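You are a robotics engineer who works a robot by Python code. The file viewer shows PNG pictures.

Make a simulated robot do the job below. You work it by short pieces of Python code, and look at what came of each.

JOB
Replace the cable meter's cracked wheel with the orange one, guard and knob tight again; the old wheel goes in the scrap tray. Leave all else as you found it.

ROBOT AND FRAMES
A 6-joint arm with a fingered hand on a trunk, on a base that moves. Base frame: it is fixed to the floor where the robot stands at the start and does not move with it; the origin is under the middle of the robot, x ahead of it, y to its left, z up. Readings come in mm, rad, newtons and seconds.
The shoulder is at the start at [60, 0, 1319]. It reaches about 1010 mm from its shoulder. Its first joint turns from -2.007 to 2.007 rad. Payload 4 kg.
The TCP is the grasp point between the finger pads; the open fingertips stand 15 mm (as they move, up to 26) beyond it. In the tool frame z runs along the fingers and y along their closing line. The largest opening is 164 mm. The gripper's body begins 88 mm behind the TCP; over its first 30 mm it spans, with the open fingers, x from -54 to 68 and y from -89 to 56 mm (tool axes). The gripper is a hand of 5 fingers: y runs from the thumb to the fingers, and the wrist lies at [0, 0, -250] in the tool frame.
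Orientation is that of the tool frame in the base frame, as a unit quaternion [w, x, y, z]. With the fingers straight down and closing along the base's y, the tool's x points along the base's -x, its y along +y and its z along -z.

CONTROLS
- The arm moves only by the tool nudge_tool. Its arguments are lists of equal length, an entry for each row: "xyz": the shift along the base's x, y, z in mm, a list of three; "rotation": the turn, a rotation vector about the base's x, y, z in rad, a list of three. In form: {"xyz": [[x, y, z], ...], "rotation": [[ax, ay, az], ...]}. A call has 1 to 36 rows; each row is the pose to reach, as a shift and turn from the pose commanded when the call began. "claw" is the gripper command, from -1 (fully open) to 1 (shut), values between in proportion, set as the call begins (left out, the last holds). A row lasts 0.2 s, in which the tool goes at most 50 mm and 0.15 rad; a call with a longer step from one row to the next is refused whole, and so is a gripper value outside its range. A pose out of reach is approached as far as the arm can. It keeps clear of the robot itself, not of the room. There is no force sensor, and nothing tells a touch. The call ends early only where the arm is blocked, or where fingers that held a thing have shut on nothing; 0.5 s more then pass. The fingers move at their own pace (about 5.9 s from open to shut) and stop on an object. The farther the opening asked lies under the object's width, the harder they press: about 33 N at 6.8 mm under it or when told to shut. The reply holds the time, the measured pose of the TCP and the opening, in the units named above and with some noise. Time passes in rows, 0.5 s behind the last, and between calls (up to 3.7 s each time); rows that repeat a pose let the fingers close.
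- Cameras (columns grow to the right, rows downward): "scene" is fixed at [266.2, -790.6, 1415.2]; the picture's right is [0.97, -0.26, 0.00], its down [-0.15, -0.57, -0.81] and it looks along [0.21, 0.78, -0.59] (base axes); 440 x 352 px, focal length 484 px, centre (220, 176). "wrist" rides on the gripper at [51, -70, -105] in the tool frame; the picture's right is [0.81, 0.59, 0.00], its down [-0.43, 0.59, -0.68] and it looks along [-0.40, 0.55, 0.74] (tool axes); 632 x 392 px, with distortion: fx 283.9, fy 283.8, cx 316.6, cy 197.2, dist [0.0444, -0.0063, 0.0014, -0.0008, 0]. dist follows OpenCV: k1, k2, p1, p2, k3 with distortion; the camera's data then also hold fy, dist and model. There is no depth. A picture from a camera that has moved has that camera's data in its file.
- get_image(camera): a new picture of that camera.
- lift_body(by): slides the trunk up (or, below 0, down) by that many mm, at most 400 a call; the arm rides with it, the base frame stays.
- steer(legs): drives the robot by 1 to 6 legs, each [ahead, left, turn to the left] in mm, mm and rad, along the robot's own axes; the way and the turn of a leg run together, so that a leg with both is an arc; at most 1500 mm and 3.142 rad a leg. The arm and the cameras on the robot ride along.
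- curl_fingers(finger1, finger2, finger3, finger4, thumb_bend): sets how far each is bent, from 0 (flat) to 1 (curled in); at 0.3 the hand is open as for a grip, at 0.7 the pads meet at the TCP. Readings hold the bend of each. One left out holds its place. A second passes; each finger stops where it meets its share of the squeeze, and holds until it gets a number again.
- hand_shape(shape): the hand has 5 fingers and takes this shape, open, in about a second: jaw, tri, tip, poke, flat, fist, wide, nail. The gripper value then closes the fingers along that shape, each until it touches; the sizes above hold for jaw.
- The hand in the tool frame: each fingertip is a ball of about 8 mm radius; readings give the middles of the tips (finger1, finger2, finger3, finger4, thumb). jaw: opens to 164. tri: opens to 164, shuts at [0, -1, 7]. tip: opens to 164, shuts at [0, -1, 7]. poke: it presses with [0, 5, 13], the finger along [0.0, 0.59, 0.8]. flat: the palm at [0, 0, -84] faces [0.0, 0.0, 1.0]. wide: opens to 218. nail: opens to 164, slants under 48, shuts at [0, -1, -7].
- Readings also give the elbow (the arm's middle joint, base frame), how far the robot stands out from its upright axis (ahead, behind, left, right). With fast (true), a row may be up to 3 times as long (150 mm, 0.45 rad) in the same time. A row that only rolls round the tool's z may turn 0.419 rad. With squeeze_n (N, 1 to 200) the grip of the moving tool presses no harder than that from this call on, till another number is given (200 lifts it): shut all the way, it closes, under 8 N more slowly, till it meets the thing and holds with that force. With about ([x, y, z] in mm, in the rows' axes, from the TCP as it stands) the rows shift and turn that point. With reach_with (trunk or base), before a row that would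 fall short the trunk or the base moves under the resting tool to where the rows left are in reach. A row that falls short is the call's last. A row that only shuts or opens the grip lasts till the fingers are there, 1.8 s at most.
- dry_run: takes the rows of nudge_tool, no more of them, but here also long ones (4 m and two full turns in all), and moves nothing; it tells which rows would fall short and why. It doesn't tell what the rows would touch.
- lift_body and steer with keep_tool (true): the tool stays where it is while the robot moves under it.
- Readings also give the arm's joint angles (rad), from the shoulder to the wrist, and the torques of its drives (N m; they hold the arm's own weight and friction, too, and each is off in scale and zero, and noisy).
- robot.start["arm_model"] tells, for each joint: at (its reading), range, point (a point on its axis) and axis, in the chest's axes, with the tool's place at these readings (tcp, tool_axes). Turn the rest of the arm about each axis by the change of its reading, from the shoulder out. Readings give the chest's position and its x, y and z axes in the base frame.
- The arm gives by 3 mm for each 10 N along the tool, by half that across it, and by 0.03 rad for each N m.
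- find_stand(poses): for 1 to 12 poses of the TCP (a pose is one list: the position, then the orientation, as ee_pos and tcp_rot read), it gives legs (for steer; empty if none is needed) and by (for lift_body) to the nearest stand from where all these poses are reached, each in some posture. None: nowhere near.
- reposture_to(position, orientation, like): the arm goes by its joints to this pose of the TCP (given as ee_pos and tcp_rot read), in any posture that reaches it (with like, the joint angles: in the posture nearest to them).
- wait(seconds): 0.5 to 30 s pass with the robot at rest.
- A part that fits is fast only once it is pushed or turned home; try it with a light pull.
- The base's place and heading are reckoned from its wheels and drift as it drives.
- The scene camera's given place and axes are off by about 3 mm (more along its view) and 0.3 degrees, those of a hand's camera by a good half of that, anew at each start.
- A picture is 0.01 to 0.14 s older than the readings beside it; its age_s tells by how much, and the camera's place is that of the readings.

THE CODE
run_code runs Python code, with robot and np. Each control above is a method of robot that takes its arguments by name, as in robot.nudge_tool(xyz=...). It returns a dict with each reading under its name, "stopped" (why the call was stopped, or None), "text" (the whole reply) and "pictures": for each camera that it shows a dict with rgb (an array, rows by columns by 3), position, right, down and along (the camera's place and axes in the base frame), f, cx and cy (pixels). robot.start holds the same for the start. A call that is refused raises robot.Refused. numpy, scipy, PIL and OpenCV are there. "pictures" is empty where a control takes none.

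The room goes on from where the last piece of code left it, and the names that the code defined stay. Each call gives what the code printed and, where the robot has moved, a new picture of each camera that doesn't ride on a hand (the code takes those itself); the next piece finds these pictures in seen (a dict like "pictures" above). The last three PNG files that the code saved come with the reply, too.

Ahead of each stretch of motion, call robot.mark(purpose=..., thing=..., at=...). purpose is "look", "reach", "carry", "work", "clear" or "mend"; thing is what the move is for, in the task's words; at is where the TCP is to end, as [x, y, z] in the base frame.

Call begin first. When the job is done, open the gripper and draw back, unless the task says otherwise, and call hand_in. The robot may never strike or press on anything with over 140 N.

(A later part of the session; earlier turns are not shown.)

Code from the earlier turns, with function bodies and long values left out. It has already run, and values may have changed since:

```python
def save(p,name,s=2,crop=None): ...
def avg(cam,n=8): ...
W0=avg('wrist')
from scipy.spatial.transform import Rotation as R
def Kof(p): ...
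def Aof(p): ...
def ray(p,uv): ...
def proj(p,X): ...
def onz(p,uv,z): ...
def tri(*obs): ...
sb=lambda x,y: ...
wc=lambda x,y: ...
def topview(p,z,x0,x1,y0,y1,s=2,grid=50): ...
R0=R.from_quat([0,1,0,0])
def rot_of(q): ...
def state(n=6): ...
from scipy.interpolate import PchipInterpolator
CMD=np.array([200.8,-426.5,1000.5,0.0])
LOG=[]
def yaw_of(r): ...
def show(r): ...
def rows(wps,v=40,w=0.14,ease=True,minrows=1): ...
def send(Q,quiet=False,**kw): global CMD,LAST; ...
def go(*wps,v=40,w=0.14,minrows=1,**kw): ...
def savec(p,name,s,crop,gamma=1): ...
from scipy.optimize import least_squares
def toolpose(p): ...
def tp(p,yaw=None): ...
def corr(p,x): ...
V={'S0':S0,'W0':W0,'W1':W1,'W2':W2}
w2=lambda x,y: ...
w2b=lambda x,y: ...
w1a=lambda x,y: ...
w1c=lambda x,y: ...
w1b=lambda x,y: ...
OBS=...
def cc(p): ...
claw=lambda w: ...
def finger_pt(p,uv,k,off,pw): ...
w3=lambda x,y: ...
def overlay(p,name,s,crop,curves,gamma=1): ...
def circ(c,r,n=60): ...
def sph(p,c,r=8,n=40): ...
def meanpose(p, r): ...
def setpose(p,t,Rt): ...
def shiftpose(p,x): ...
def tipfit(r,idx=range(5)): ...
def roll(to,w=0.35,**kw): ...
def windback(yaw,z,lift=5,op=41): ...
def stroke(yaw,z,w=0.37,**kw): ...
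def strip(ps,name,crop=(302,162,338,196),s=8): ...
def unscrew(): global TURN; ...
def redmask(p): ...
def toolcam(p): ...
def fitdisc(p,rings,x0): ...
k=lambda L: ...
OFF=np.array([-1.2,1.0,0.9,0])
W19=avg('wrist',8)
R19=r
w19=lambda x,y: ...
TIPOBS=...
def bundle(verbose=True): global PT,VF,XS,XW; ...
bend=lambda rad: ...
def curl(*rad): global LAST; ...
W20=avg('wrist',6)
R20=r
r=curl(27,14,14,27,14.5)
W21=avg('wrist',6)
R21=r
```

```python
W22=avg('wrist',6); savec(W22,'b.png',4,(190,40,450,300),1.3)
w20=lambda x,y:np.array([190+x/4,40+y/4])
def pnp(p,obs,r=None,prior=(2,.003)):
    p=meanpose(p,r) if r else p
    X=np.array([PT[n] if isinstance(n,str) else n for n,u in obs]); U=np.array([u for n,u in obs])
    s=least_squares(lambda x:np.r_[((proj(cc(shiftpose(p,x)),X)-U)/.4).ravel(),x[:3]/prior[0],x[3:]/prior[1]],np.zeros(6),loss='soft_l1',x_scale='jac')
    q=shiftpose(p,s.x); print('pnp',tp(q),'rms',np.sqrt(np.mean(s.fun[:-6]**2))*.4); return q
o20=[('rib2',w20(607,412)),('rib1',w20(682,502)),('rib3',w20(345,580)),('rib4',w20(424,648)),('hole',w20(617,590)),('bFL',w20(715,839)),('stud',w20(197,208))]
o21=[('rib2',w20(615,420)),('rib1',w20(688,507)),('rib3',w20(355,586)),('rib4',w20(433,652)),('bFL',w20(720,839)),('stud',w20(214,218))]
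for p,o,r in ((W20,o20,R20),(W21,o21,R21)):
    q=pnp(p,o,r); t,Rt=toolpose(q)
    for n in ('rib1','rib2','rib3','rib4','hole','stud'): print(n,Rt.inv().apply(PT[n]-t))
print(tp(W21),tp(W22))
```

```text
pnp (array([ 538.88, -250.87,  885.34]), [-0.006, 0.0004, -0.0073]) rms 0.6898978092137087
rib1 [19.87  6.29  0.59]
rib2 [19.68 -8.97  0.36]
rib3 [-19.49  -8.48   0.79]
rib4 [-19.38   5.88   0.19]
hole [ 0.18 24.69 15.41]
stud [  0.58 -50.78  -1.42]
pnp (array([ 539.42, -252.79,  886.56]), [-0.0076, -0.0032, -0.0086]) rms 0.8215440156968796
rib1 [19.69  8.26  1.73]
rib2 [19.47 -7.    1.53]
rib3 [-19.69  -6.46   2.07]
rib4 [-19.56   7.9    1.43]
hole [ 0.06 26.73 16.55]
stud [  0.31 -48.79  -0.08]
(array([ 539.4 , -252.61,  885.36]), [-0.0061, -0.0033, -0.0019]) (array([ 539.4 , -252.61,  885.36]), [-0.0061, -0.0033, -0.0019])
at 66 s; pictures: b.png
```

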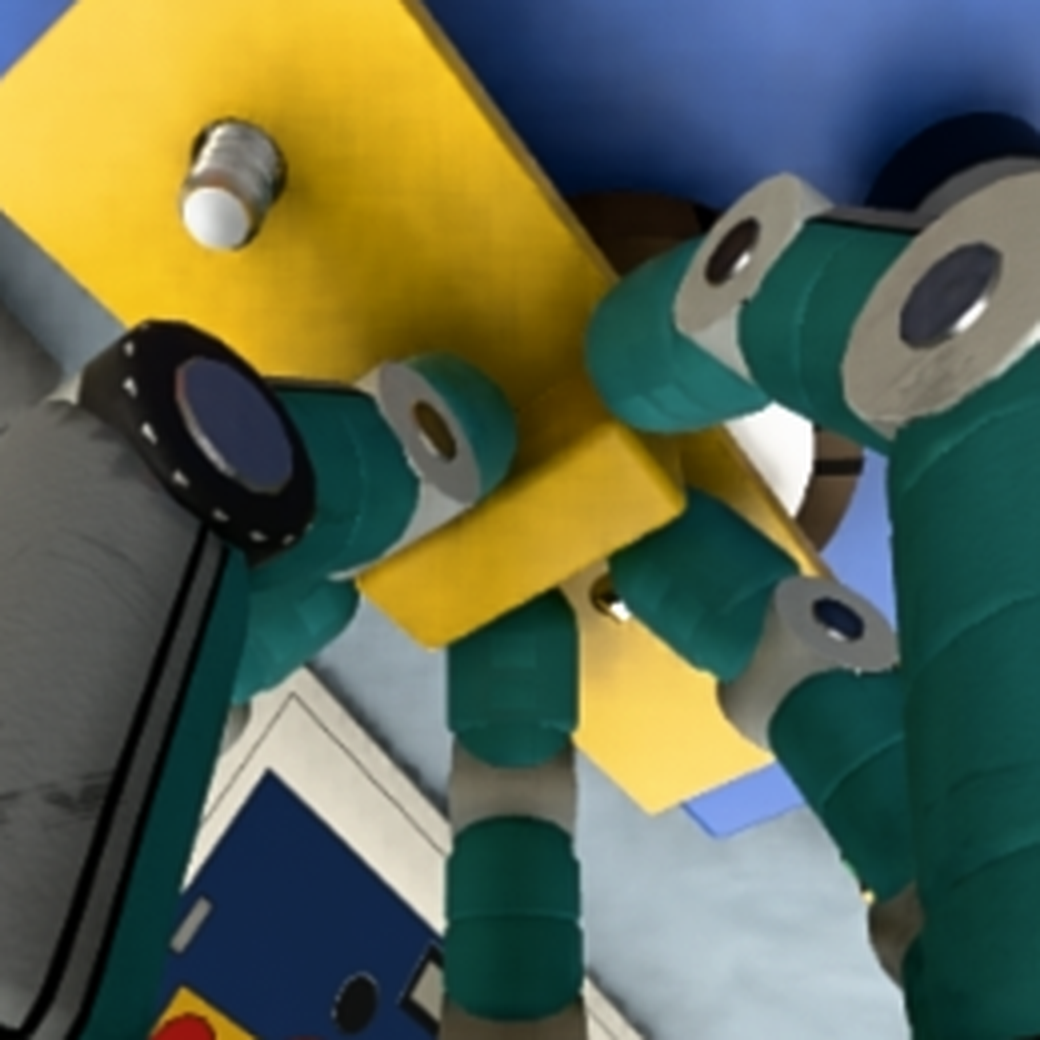

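```python
robot.mark(purpose='carry',thing='guard',at=[481,-335,842])
r=send([CMD+[0,0,1.5,0]],squeeze_n=33)
W23=avg('wrist',6); savec(W23,'b.png',4,(190,40,450,300),1.3); print(tp(W23))
```

```text
t 66.5 stopped None pos [540.0, -248.8, 886.1] cmd [ 539.8  -251.3   885.5     0.38] roterr [-0.002, -0.0004, -0.0036] w 14.5
 q [0.48, 0.997, 0.0, 1.665, -0.007, 0.478, -2.423] tau [0.72, -36.07, 0.31, -6.47, -0.56, -0.69, -0.01]
 bend [0.6, 0.68, 0.68, 0.6, 0.66] tips [[28.0, -8.6, 6.5], [5.8, 9.5, 6.8], [-7.1, 9.5, 7.6], [-27.2, -8.8, 7.0], [-0.2, -18.1, 7.8]] base [-2.0, -1.0, -0.001] chest [1.7, 0.0, 1318.9]
(array([ 538.3 , -248.63,  885.16]), [-0.0045, 0.0027, -0.0011])
at 66 s; pictures: scene, b.png
```

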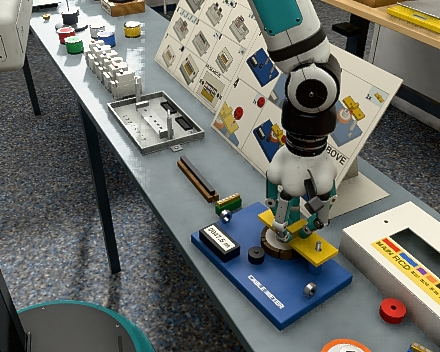

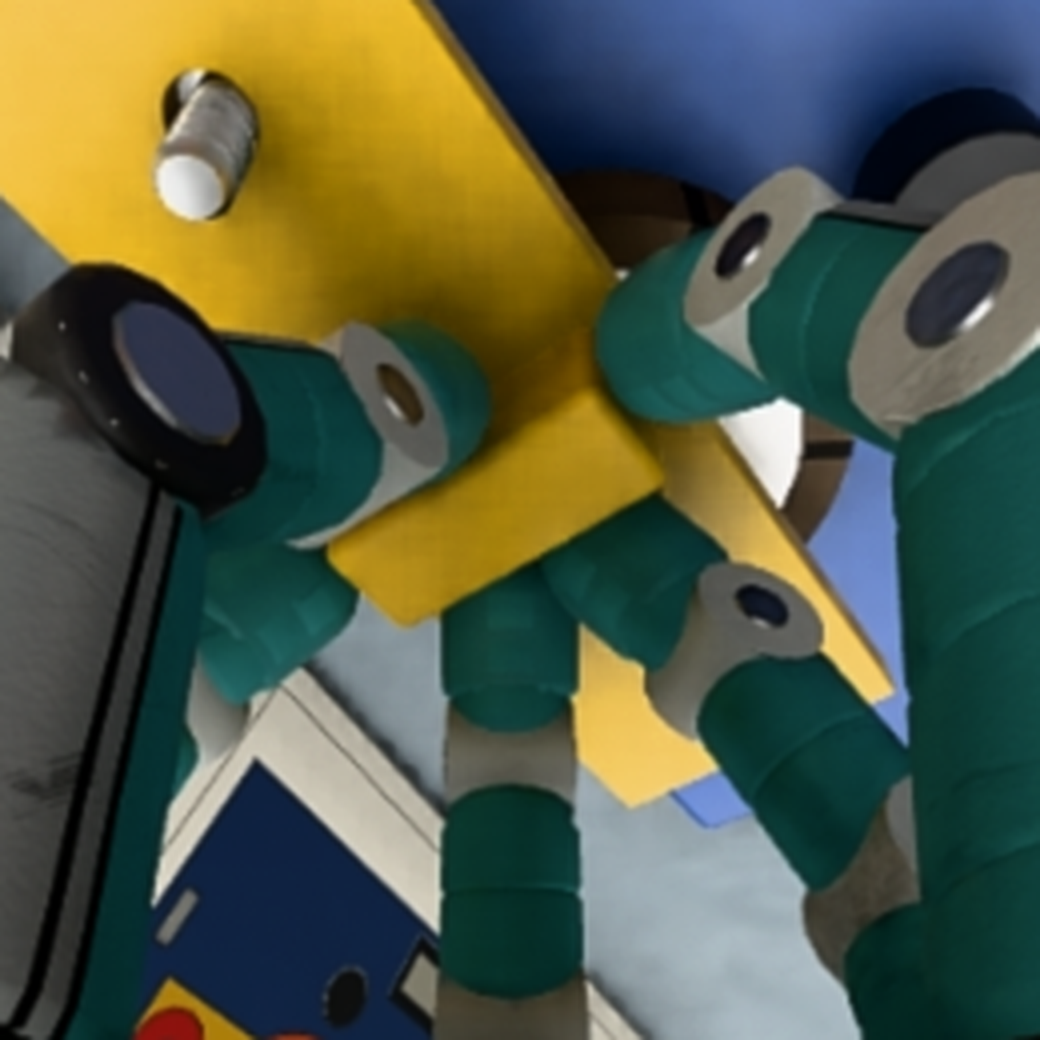

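```python
GY=0.378; EU=np.array([np.sin(GY),-np.cos(GY),0]); EV=np.array([np.cos(GY),np.sin(GY),0])
gx,gy=(CMD[:3]-2.3*EU)[:2]
r=send([[gx,gy,z,GY] for z in (886.5,888.5,892,897,903,909,914,917)])
W24=avg('wrist',6); R24=r; S24=avg('scene',6); savec(W24,'b.png',4,(190,40,450,300),1.3); print(tp(W24)); save(S24,'c.png',6,(220,150,400,320))
```

```text
t 68.6 stopped None pos [537.7, -248.8, 919.0] cmd [ 538.95 -249.16  917.      0.38] roterr [-0.002, -0.0004, -0.0036] w 11.5
 q [0.478, 0.918, 0.0, 1.71, -0.007, 0.51, -2.419] tau [-0.57, -35.68, 0.35, -5.32, -0.15, -0.11, 0.0]
 bend [0.61, 0.63, 0.64, 0.61, 0.67] tips [[26.2, -9.5, 5.0], [11.0, 16.4, 8.9], [-8.5, 18.0, 8.6], [-26.3, -9.5, 5.6], [-0.1, -8.6, 4.0]] base [-2.0, -1.1, -0.001] chest [1.5, -0.4, 1318.3]
(array([ 537.71, -246.73,  917.05]), [-0.0055, -0.0006, -0.0006])
at 69 s; pictures: scene, b.png, c.png
```

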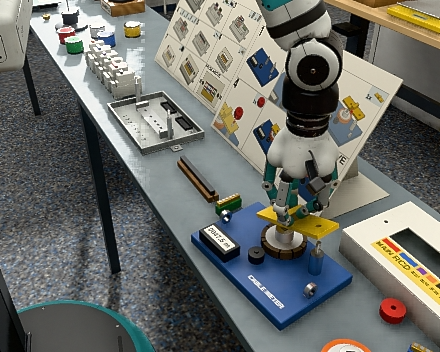

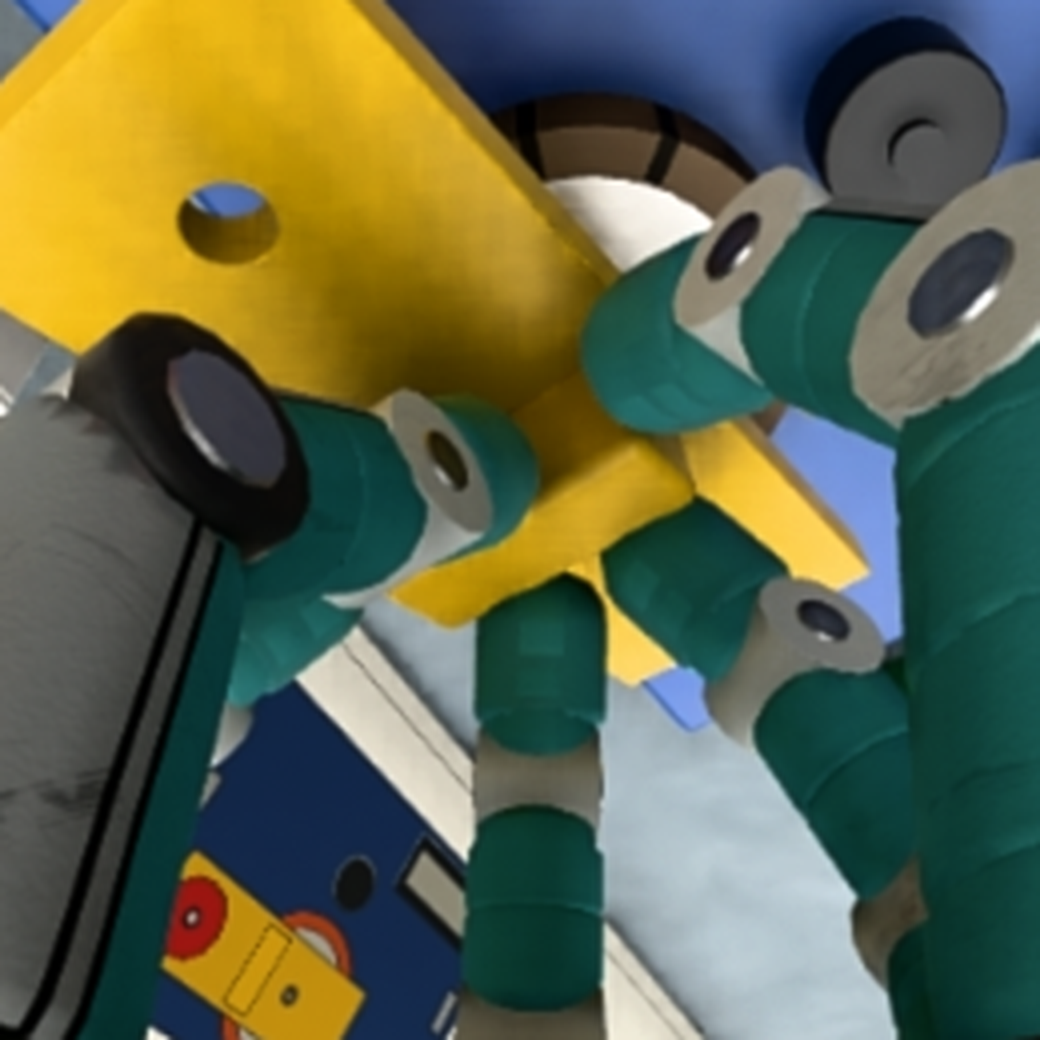

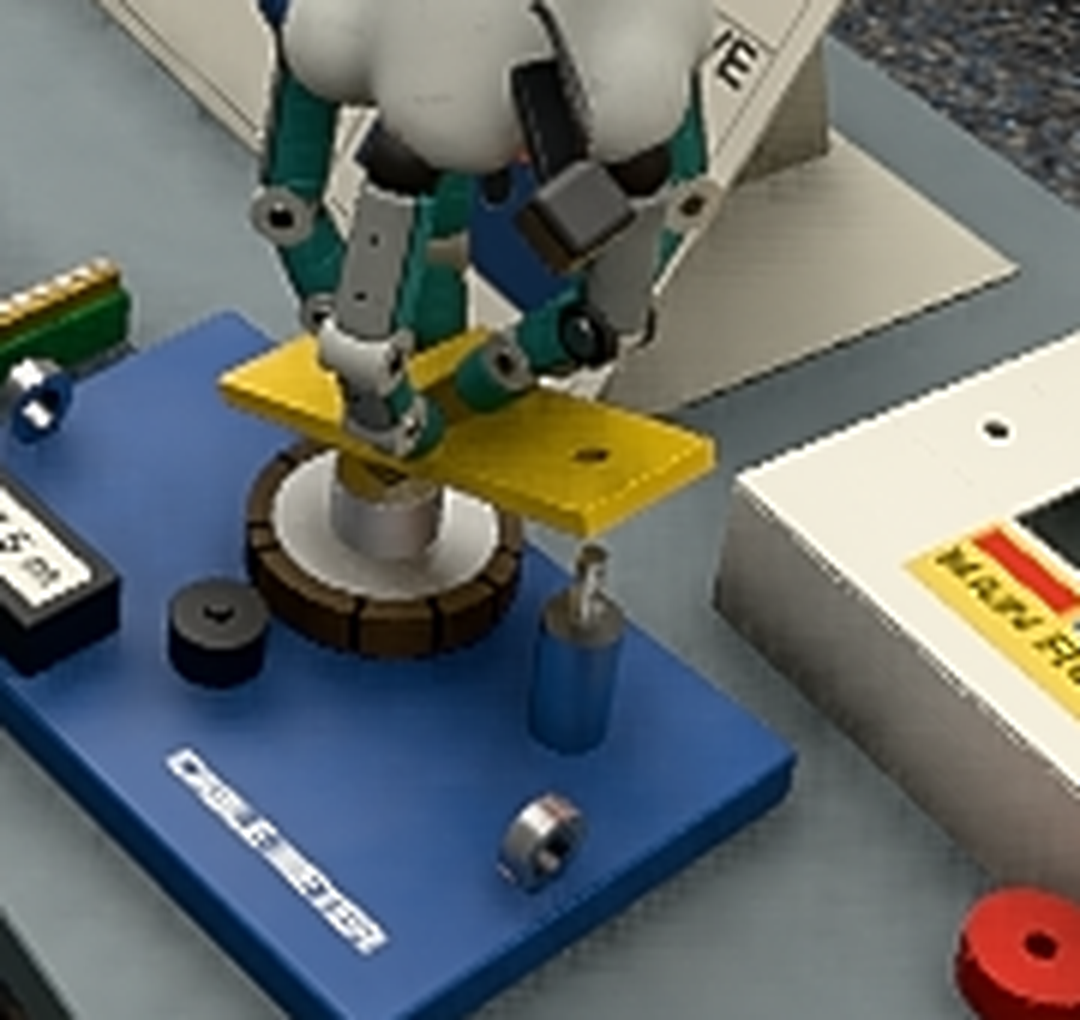

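```python
RIBC=np.mean([PT['rib%d'%i] for i in (1,2,3,4)],0); RG=R.from_rotvec([0,0,GY])*R0
G0=np.array([RIBC[0],RIBC[1],869.3])
for n in ('gNL','gFL','gNR','gFR','hole','knob','rib1','rib2','rib3','rib4'): print(n,RG.inv().apply(PT[n]-G0))
q20=pnp(W20,o20,R20)
print('gFL',RG.inv().apply(onz(cc(q20),w20(646,818),869.3)-G0),RG.inv().apply(onz(cc(VF['W19']),OBS['gFL']['W19'],869.3)-G0),'studhole',RG.inv().apply(onz(cc(VF['W19']),w19(341,275),869.3)-G0))
GM={'gNL':[24.4,71.7,0],'gFL':[-24.4,71.7,0],'gNR':[24.4,-69.3,0],'gFR':[-24.4,-69.3,0],'hole':[0,25.9,0],'sh':[0,-48.8,0],'rib1':[19.6,7.5,-15.6],'rib2':[19.6,-7.5,-15.6],'rib3':[-19.6,-7.5,-15.6],'rib4':[-19.6,7.5,-15.6]}
def fitguard(pw,ow,ps=None,os_=(),r=None):
    pw=meanpose(pw,r) if r else pw; t,Rt=toolpose(pw)
    def res(x):
        f=lambda n:t+Rt.apply(x[:3]+R.from_rotvec(x[3:]).apply(GM[n]))
        return np.ravel([proj(cc(pw),f(n))[0]-u for n,u in ow]+[proj(cc(ps),f(n))[0]-u for n,u in os_])
    s=least_squares(res,[0,0,16,0,0,0.],x_scale='jac'); print('guard in tool',s.x[:3],np.degrees(s.x[3:]),'res',s.fun.round(1))
    return s.x,t+Rt.apply(s.x[:3]),Rt*R.from_rotvec(s.x[3:])
W25=avg('wrist',6); print('changed',np.abs(W25['rgb'].astype(float)-W24['rgb']).mean())
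s24=lambda x,y:np.array([220+x/6,150+y/6])
xg,tg,Rg=fitguard(W24,[('sh',w20(228,222)),('gNL',w20(871,574)),('gFL',w20(630,689)),('rib2',w20(640,441)),('rib1',w20(694,493)),('rib3',w20(391,596)),('rib4',w20(447,631))],S24,[('gNL',s24(219,380)),('gNR',s24(588,518)),('gFR',s24(714,442)),('sh',s24(592,455))],R24)
for n in GM: print(n,tg+Rg.apply(GM[n]))
savec(W25,'b.png',4,(190,40,450,300),1.3)
```

```text
gNL [24.38 71.67  0.26]
gFL [-21.49  68.76  -3.74]
gNR [ 24.76 -69.53   0.94]
gFR [-23.9  -68.88  -0.1 ]
hole [-0.14 25.93 -0.5 ]
knob [ -0.15 -48.74 -20.42]
rib1 [ 19.65   7.75 -15.46]
rib2 [ 19.56  -7.51 -15.78]
rib3 [-19.61  -7.31 -15.25]
rib4 [-19.6    7.06 -15.77]
pnp (array([ 538.88, -250.87,  885.34]), [-0.006, 0.0004, -0.0073]) rms 0.6898978092137087
gFL [-23.81  72.03   0.  ] [-23.25  72.09   0.  ] studhole [ -0.16 -49.17   0.  ]
changed 1.7385029169895807
guard in tool [ 0.23 -0.23 20.58] [18.33  0.73 -1.38] res [ 0.7  1.   0.3 -0.5 -0.2  0.3 -0.4 -0.9  1.2  0.3 -3.2 -0.8  1.   0.5 -0.4 -0.  -0.7  0.1  0.2 -0.3 -0.3  0.4]
gNL [ 488.41 -195.06  875.09]
gFL [ 533.4  -176.17  874.24]
gNR [ 540.88 -318.02  919.88]
gFR [ 585.87 -299.13  919.04]
hole [ 527.95 -225.55  889.22]
sh [ 555.75 -290.7   912.95]
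rib1 [ 515.04 -244.52  910.19]
rib2 [ 520.63 -257.6   914.96]
rib3 [ 556.76 -242.43  914.28]
rib4 [ 551.18 -229.35  909.51]
at 69 s; pictures: b.png
```

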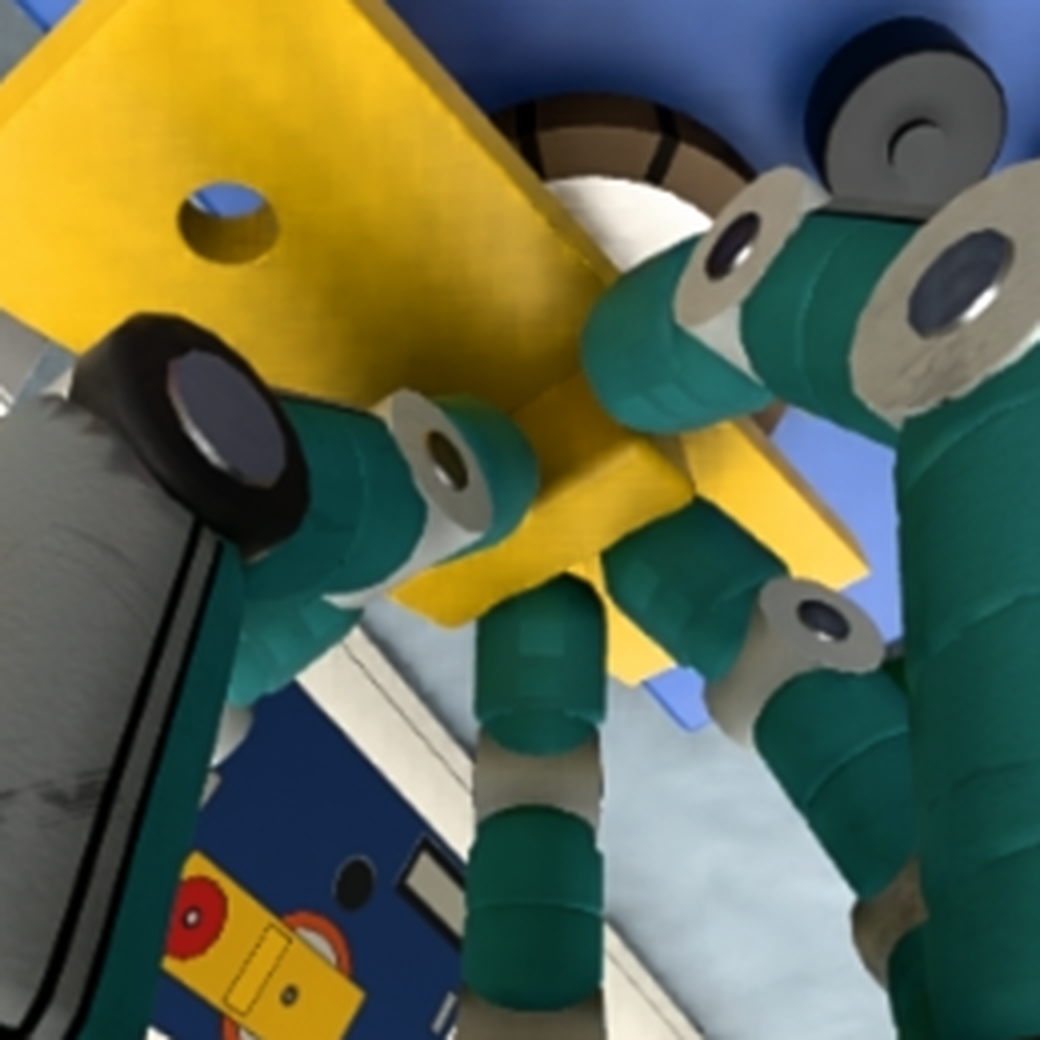

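```python
TILT=R.identity()
def Rcmd(): return TILT*R.from_rotvec([0,0,CMD[3]])*R0
def yaw_of(r): return (rot_of(r['tcp_rot'])*Rcmd().inv()).as_rotvec()
def send(Q,tilts=None,quiet=False,dry=False,**kw):
    global CMD,LAST,TILT
    Q=np.array(Q,float); D=Q-CMD
    if tilts is None and TILT.magnitude()<1e-9: rot=[[0,0,float(a)] for a in D[:,3]]; T=[TILT]
    else:
        T=[TILT]*len(Q) if tilts is None else [R.from_rotvec(t) for t in tilts]
        rot=[(t*R.from_rotvec([0,0,q[3]])*R0*Rcmd().inv()).as_rotvec().tolist() for t,q in zip(T,Q)]
    if dry: print(robot.dry_run(xyz=D[:,:3].tolist(),rotation=rot)['text']); return
    r=robot.nudge_tool(xyz=D[:,:3].tolist(),rotation=rot,**kw)
    CMD=Q[-1].copy(); TILT=T[-1]; LAST=r; LOG.append((CMD.copy(),{k:v for k,v in r.items() if k!='pictures'}))
    if not quiet or r['stopped']: show(r)
    if r['stopped']: print(r['text'])
    return r
def got(wps,tilts,v=30,w=0.13,**kw):
    P=np.vstack([np.r_[CMD,TILT.as_rotvec()]]+[np.r_[a,b] for a,b in zip(wps,tilts)]); D=np.diff(P,axis=0)
    d=np.maximum(np.maximum(np.linalg.norm(D[:,:3],axis=1)/np.array(v),np.linalg.norm(D[:,3:],axis=1)/w),1e-3); s=np.r_[0,np.cumsum(d)]; f=PchipInterpolator(s,P); n=int(np.ceil(s[-1]))+1
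    while True:
        k=np.ones(n); k[0]=k[-1]=.5; t=np.cumsum(k)/k.sum(); Q=f(np.r_[0,t]*s[-1]); D=np.diff(Q,axis=0)
        if np.linalg.norm(D[:,:3],axis=1).max()<49 and np.linalg.norm(D[:,3:],axis=1).max()<.146: break
        n+=1
    return send(Q[1:,:4],Q[1:,4:],**kw)
NL=np.array([380.3,-160.2,0]); GP=NL+207*EU+30*EV+[0,0,826.0]
Rt_new=RG*R.from_rotvec(xg[3:]).inv(); d=(Rt_new*RG.inv()).as_rotvec(); tl=np.array([d[0],d[1],0]); 
tcp=GP-(R.from_rotvec(tl)*RG).apply(xg[:3])-OFF[:3]; print(GP,tcp,d)
robot.mark(purpose='carry',thing='guard',at=tcp.round().tolist())
mid=CMD[:3]-58*EV+18*EU+[0,0,-8]
r=got([np.r_[mid,GY],np.r_[tcp+[0,0,32],GY],np.r_[tcp,GY]],[tl*.7,tl,tl],v=[22,25,12])
W26=avg('wrist',6); R26=r; S26=avg('scene',6); savec(W26,'b.png',4,(190,40,450,300),1.3); save(S26,'c.png',6,(200,170,400,352))
```

```text
[ 484.58 -341.51  826.  ] [ 488.06 -348.33  844.71] [ 0.3   0.11 -0.02]
t 71.1 stopped None pos [487.6, -349.6, 851.1] cmd [ 488.06 -348.33  844.71    0.38] roterr [-0.0061, -0.0064, -0.0017] w 14.9
 q [0.75, 1.251, 0.0, 1.255, 0.185, 0.92, -2.831] tau [-1.61, -31.83, 0.42, -4.21, 0.39, -0.6, -0.06]
 bend [0.58, 0.65, 0.67, 0.63, 0.67] tips [[28.5, -8.6, 8.4], [14.3, 11.4, 8.3], [-8.3, 13.3, 5.8], [-25.0, -7.2, 4.0], [0.0, -17.3, 7.7]] base [-2.1, -1.1, -0.001] chest [0.3, -0.8, 1319.2]
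at 71 s; pictures: scene, b.png, c.png
```

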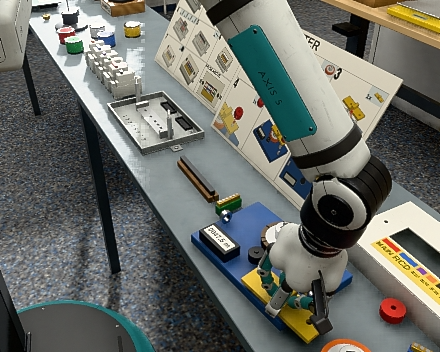

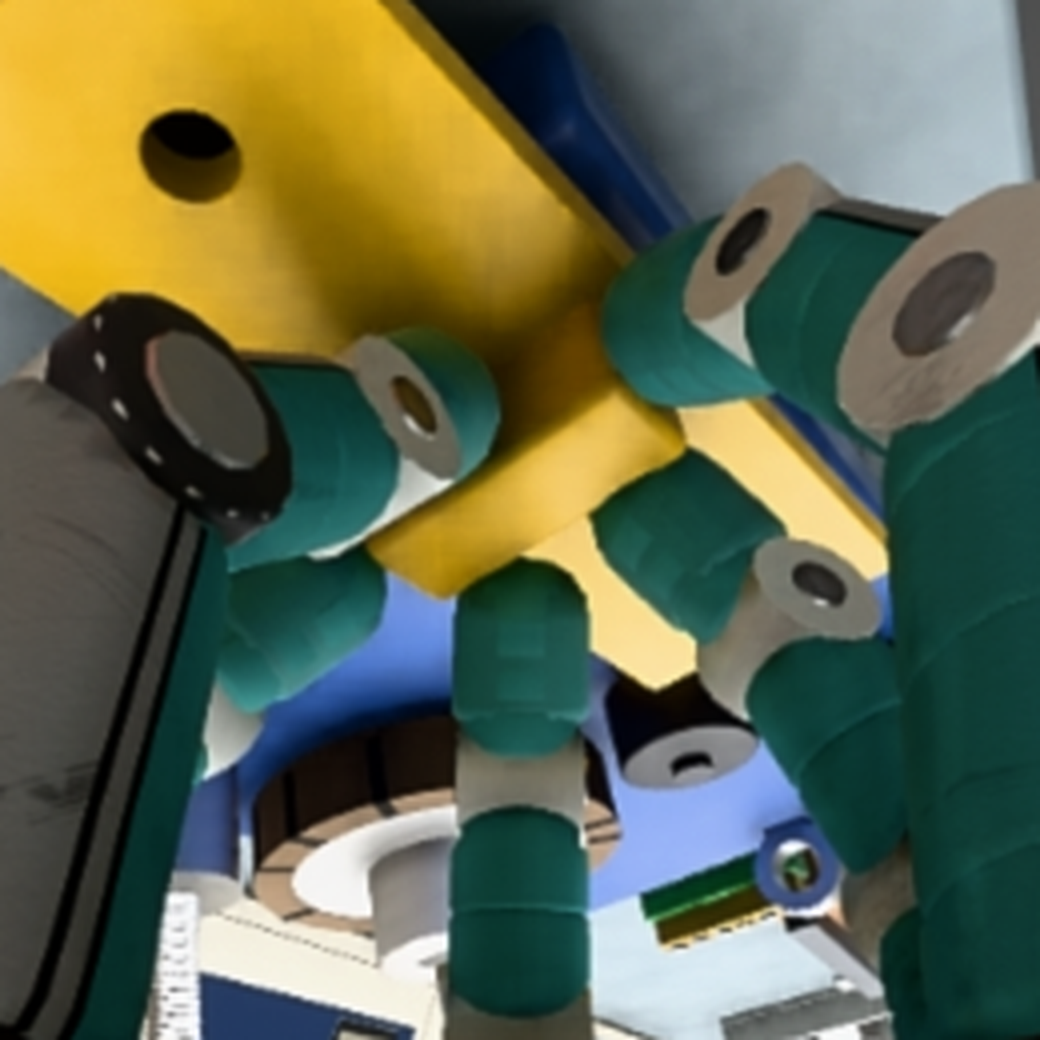

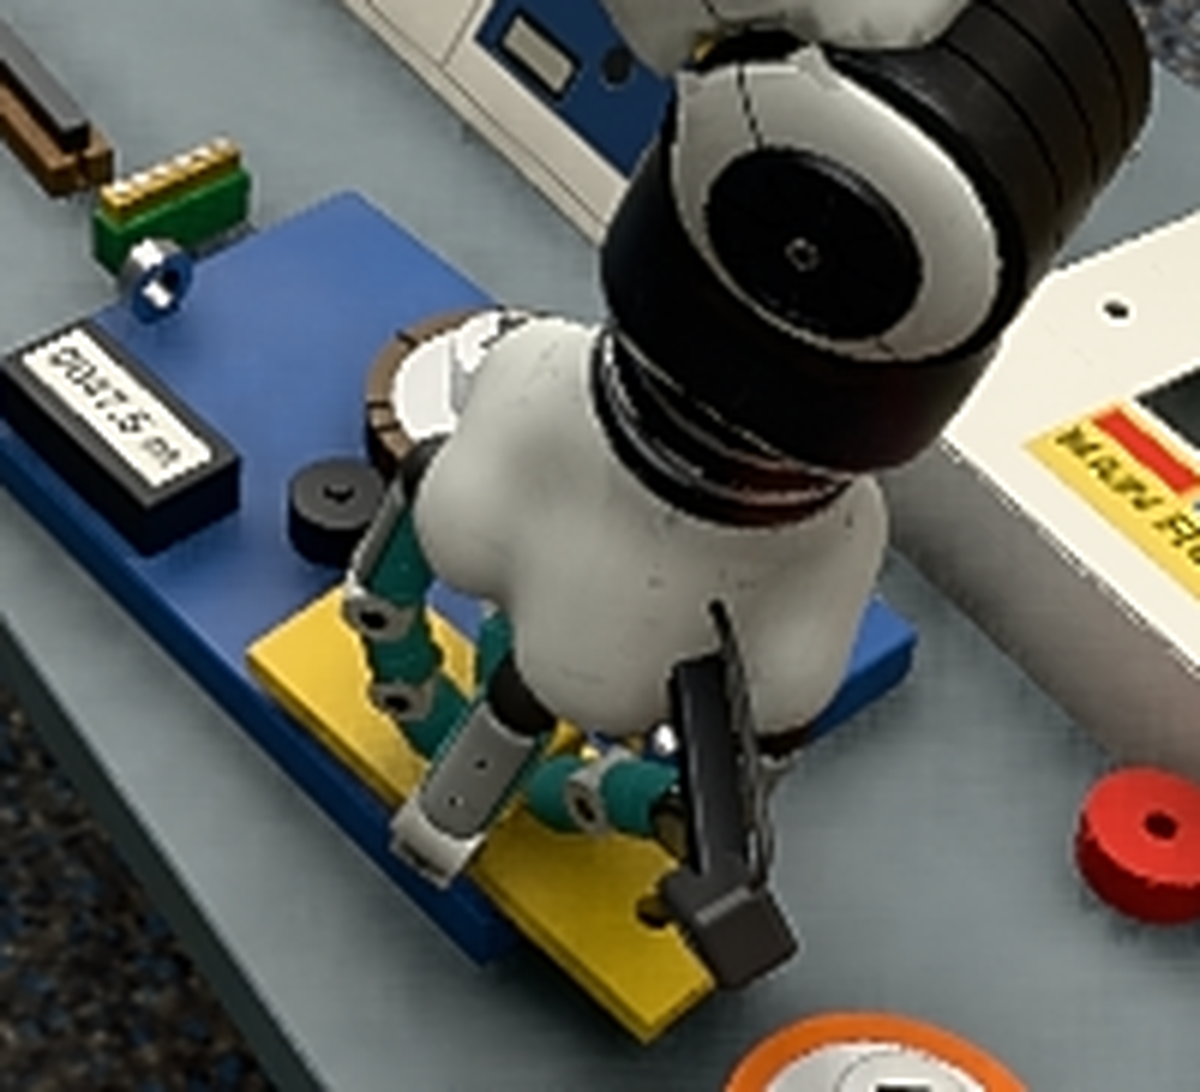

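```python
s26=lambda x,y:np.array([200+x/6,170+y/6])
xg,tg,Rg=fitguard(W26,[('sh',w20(191,155)),('gFL',w20(655,693)),('rib2',w20(619,385)),('rib1',w20(686,448)),('rib3',w20(366,548)),('rib4',w20(440,600))],S26,[('gNL',s26(246,652)),('gNR',s26(648,1026))],R26)
for n in GM: print(n,tg+Rg.apply(GM[n]))
print((tg-NL)@EU,(tg-NL)@EV)
```

```text
guard in tool [ 2.81 -5.28 20.93] [12.89  2.41 -4.21] res [ 0.9  0.1 -0.  -0.6 -0.8 -0.9  0.7  0.6 -1.3  0.8  0.5  0.2 -0.3  0.   0.3  0.8]
gNL [ 431.39 -295.48  835.61]
gFL [ 475.25 -274.11  835.05]
gNR [ 492.8  -421.81  823.38]
gFR [ 536.67 -400.44  822.81]
hole [ 473.27 -325.83  831.36]
sh [ 505.81 -392.76  824.87]
rib1 [ 464.42 -352.04  845.53]
rib2 [ 470.95 -365.48  844.22]
rib3 [ 506.19 -348.31  843.77]
rib4 [ 499.65 -334.87  845.07]
213.97866639535985 27.19781880051323
at 71 s; pictures: none, as the robot has not moved
```

```python
robot.mark(purpose='clear',thing='guard',at=[490,-330,900])
r=send([CMD+[0.3,-1.5,4.5,0]])
W27=avg('wrist',4); S27=avg('scene',4)
r=send([CMD,CMD+[0,0,4,0],CMD+[1,2,14,0],CMD+[4,8,30,0]],[tl,tl,tl*.85,tl*.6],claw=claw(50),squeeze_n=7)
W28=avg('wrist',6); R28=r; S28=avg('scene',6); savec(W27,'a.png',4,(190,40,450,300),1.3); savec(W28,'b.png',2,None,1.3); save(S28,'c.png',6,(200,170,400,352))
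```

```text
t 71.8 stopped None pos [487.0, -350.7, 850.8] cmd [ 488.36 -349.83  849.21    0.38] roterr [-0.003, -0.0018, -0.0012] w 14.8
 q [0.752, 1.251, 0.0, 1.253, 0.182, 0.927, -2.831] tau [-1.6, -37.66, 0.54, -6.63, 0.56, -0.25, 0.02]
 bend [0.59, 0.65, 0.66, 0.62, 0.67] tips [[28.8, -9.5, 6.9], [14.3, 11.4, 8.3], [-8.1, 13.0, 7.6], [-24.6, -6.1, 4.2], [0.0, -17.3, 7.7]] base [-2.0, -1.1, -0.001] chest [0.8, -1.0, 1318.9]
t 74.2 stopped None pos [492.7, -341.7, 881.9] cmd [ 492.36 -341.83  879.21    0.38] roterr [0.0066, -0.0009, -0.0044] w 53.7
 q [0.714, 1.108, 0.0, 1.443, 0.145, 0.766, -2.773] tau [-0.18, -36.05, 0.62, -5.66, -0.15, 0.33, -0.01]
 bend [0.57, 0.58, 0.58, 0.52, 0.57] tips [[32.7, -10.9, 7.1], [19.3, 26.0, 7.6], [-20.1, 25.4, 6.8], [-41.9, -14.8, 6.7], [0.1, -33.2, 5.6]] base [-1.9, -1.1, -0.001] chest [2.1, -1.5, 1317.8]
at 74 s; pictures: scene, a.png, b.png, c.png
```

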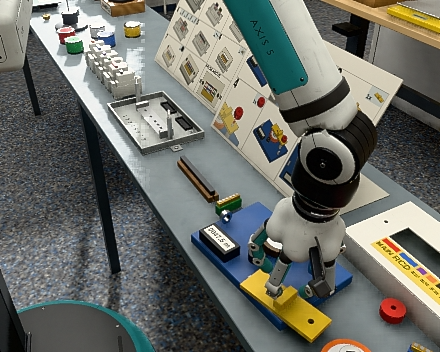

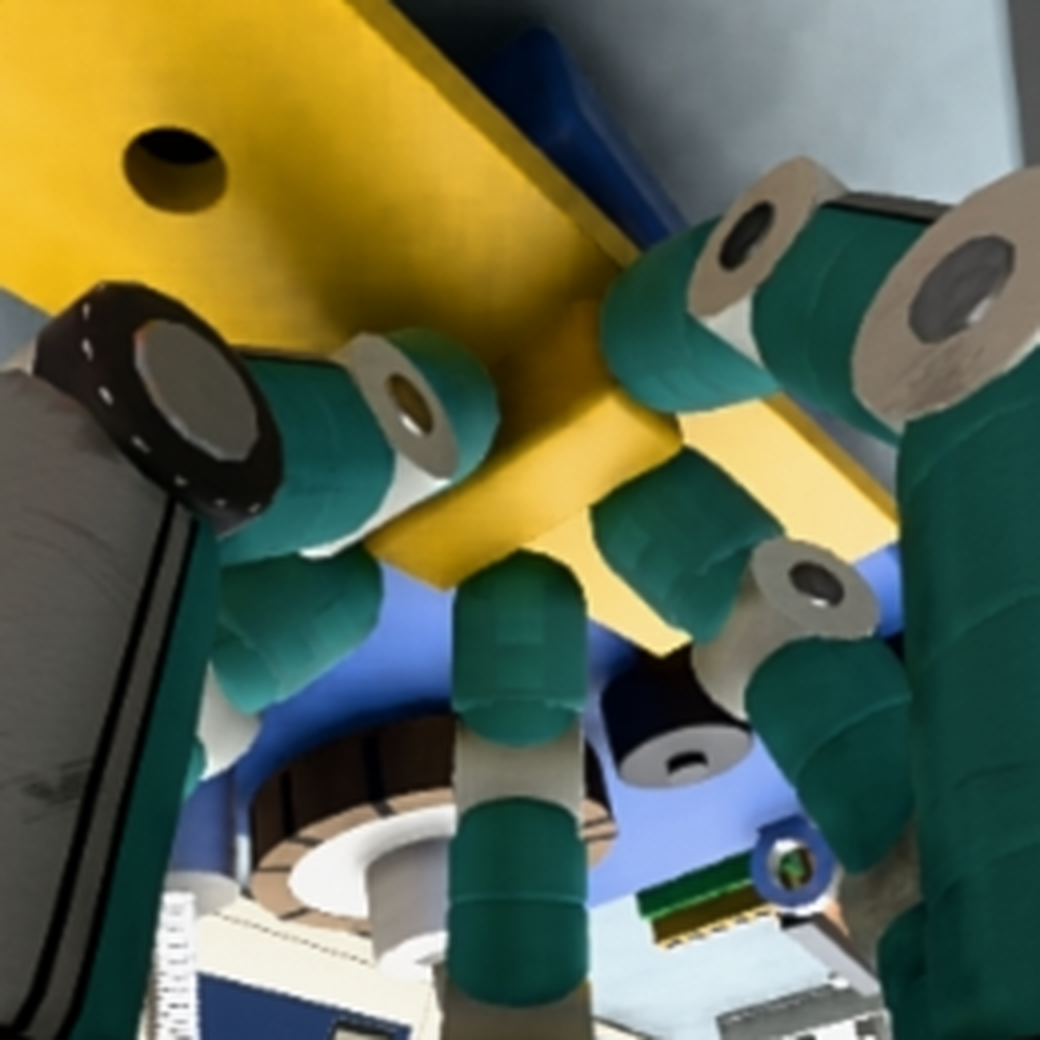

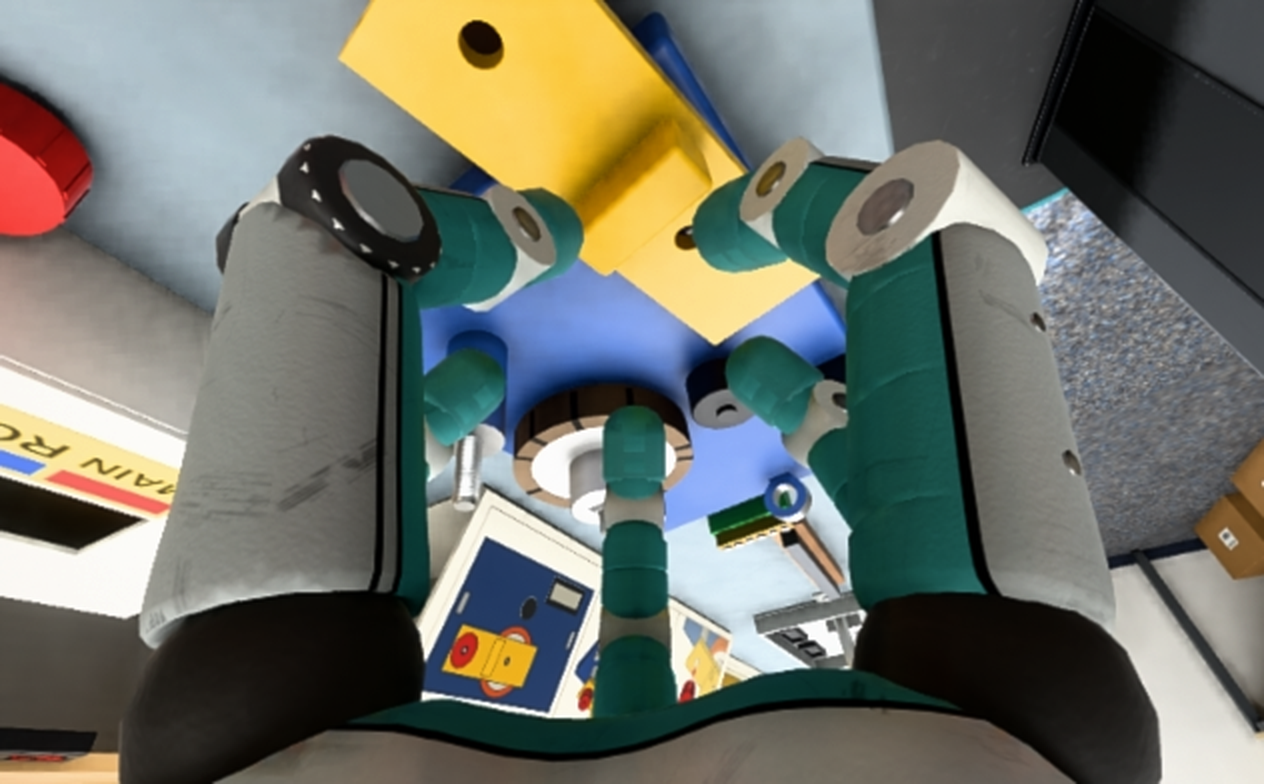

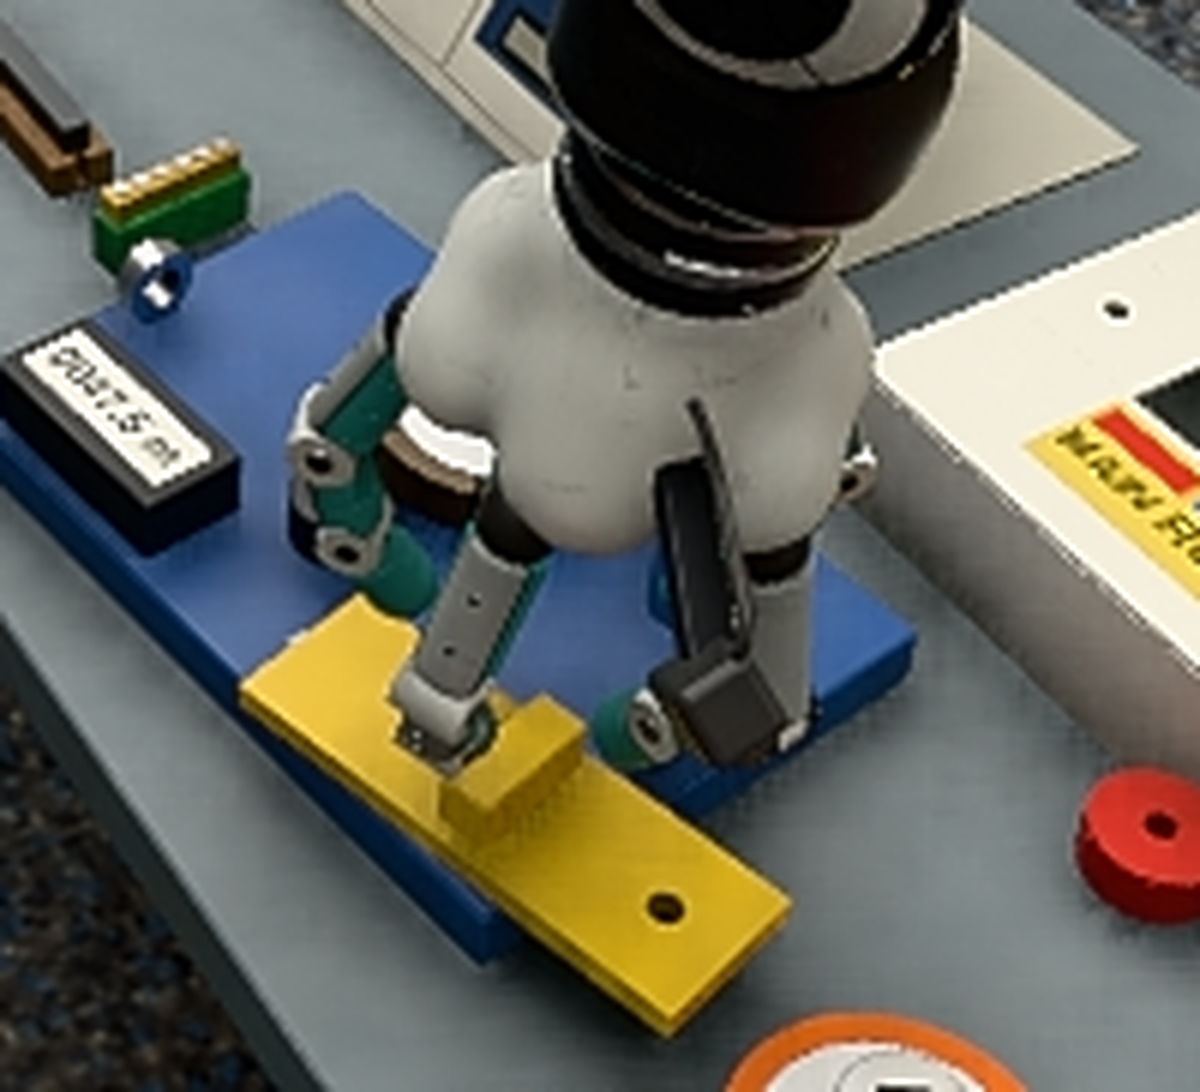

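```python
WY=np.radians(-26.3)
robot.mark(purpose='reach',thing='cracked wheel',at=[530,-228,838])
r=got([[500,-315,912,0.2],[531,-229,912,WY]],[tl*.35,[0,0,0]],v=25,w=.12,claw=claw(96))
W29=avg('wrist',8); R29=r; S29=avg('scene',6); print(tp(W29)); savec(W29,'a.png',2,None,1.3); savec(W29,'b.png',7,(230,10,410,170),2.5); save(S29,'c.png',6,(200,170,400,352))
```

```text
t 76.5 stopped None pos [530.2, -227.4, 914.0] cmd [ 531.   -229.    912.     -0.46] roterr [-0.0015, 0.0024, -0.0033] w 95.4
 q [0.452, 0.902, 0.0, 1.763, -0.003, 0.476, -1.56] tau [-0.54, -32.41, 0.52, -4.97, -0.19, 0.06, -0.1]
 bend [0.47, 0.47, 0.47, 0.46, 0.47] tips [[52.4, -16.9, 6.3], [32.4, 44.5, 7.9], [-32.4, 45.2, 7.0], [-53.2, -18.2, 6.7], [0.0, -55.4, 6.9]] base [-2.0, -1.1, -0.001] chest [2.7, 0.5, 1317.6]
(array([ 530.18, -228.61,  913.47]), [-0.0008, 0.0012, -0.002])
at 77 s; pictures: scene, a.png, b.png, c.png
```

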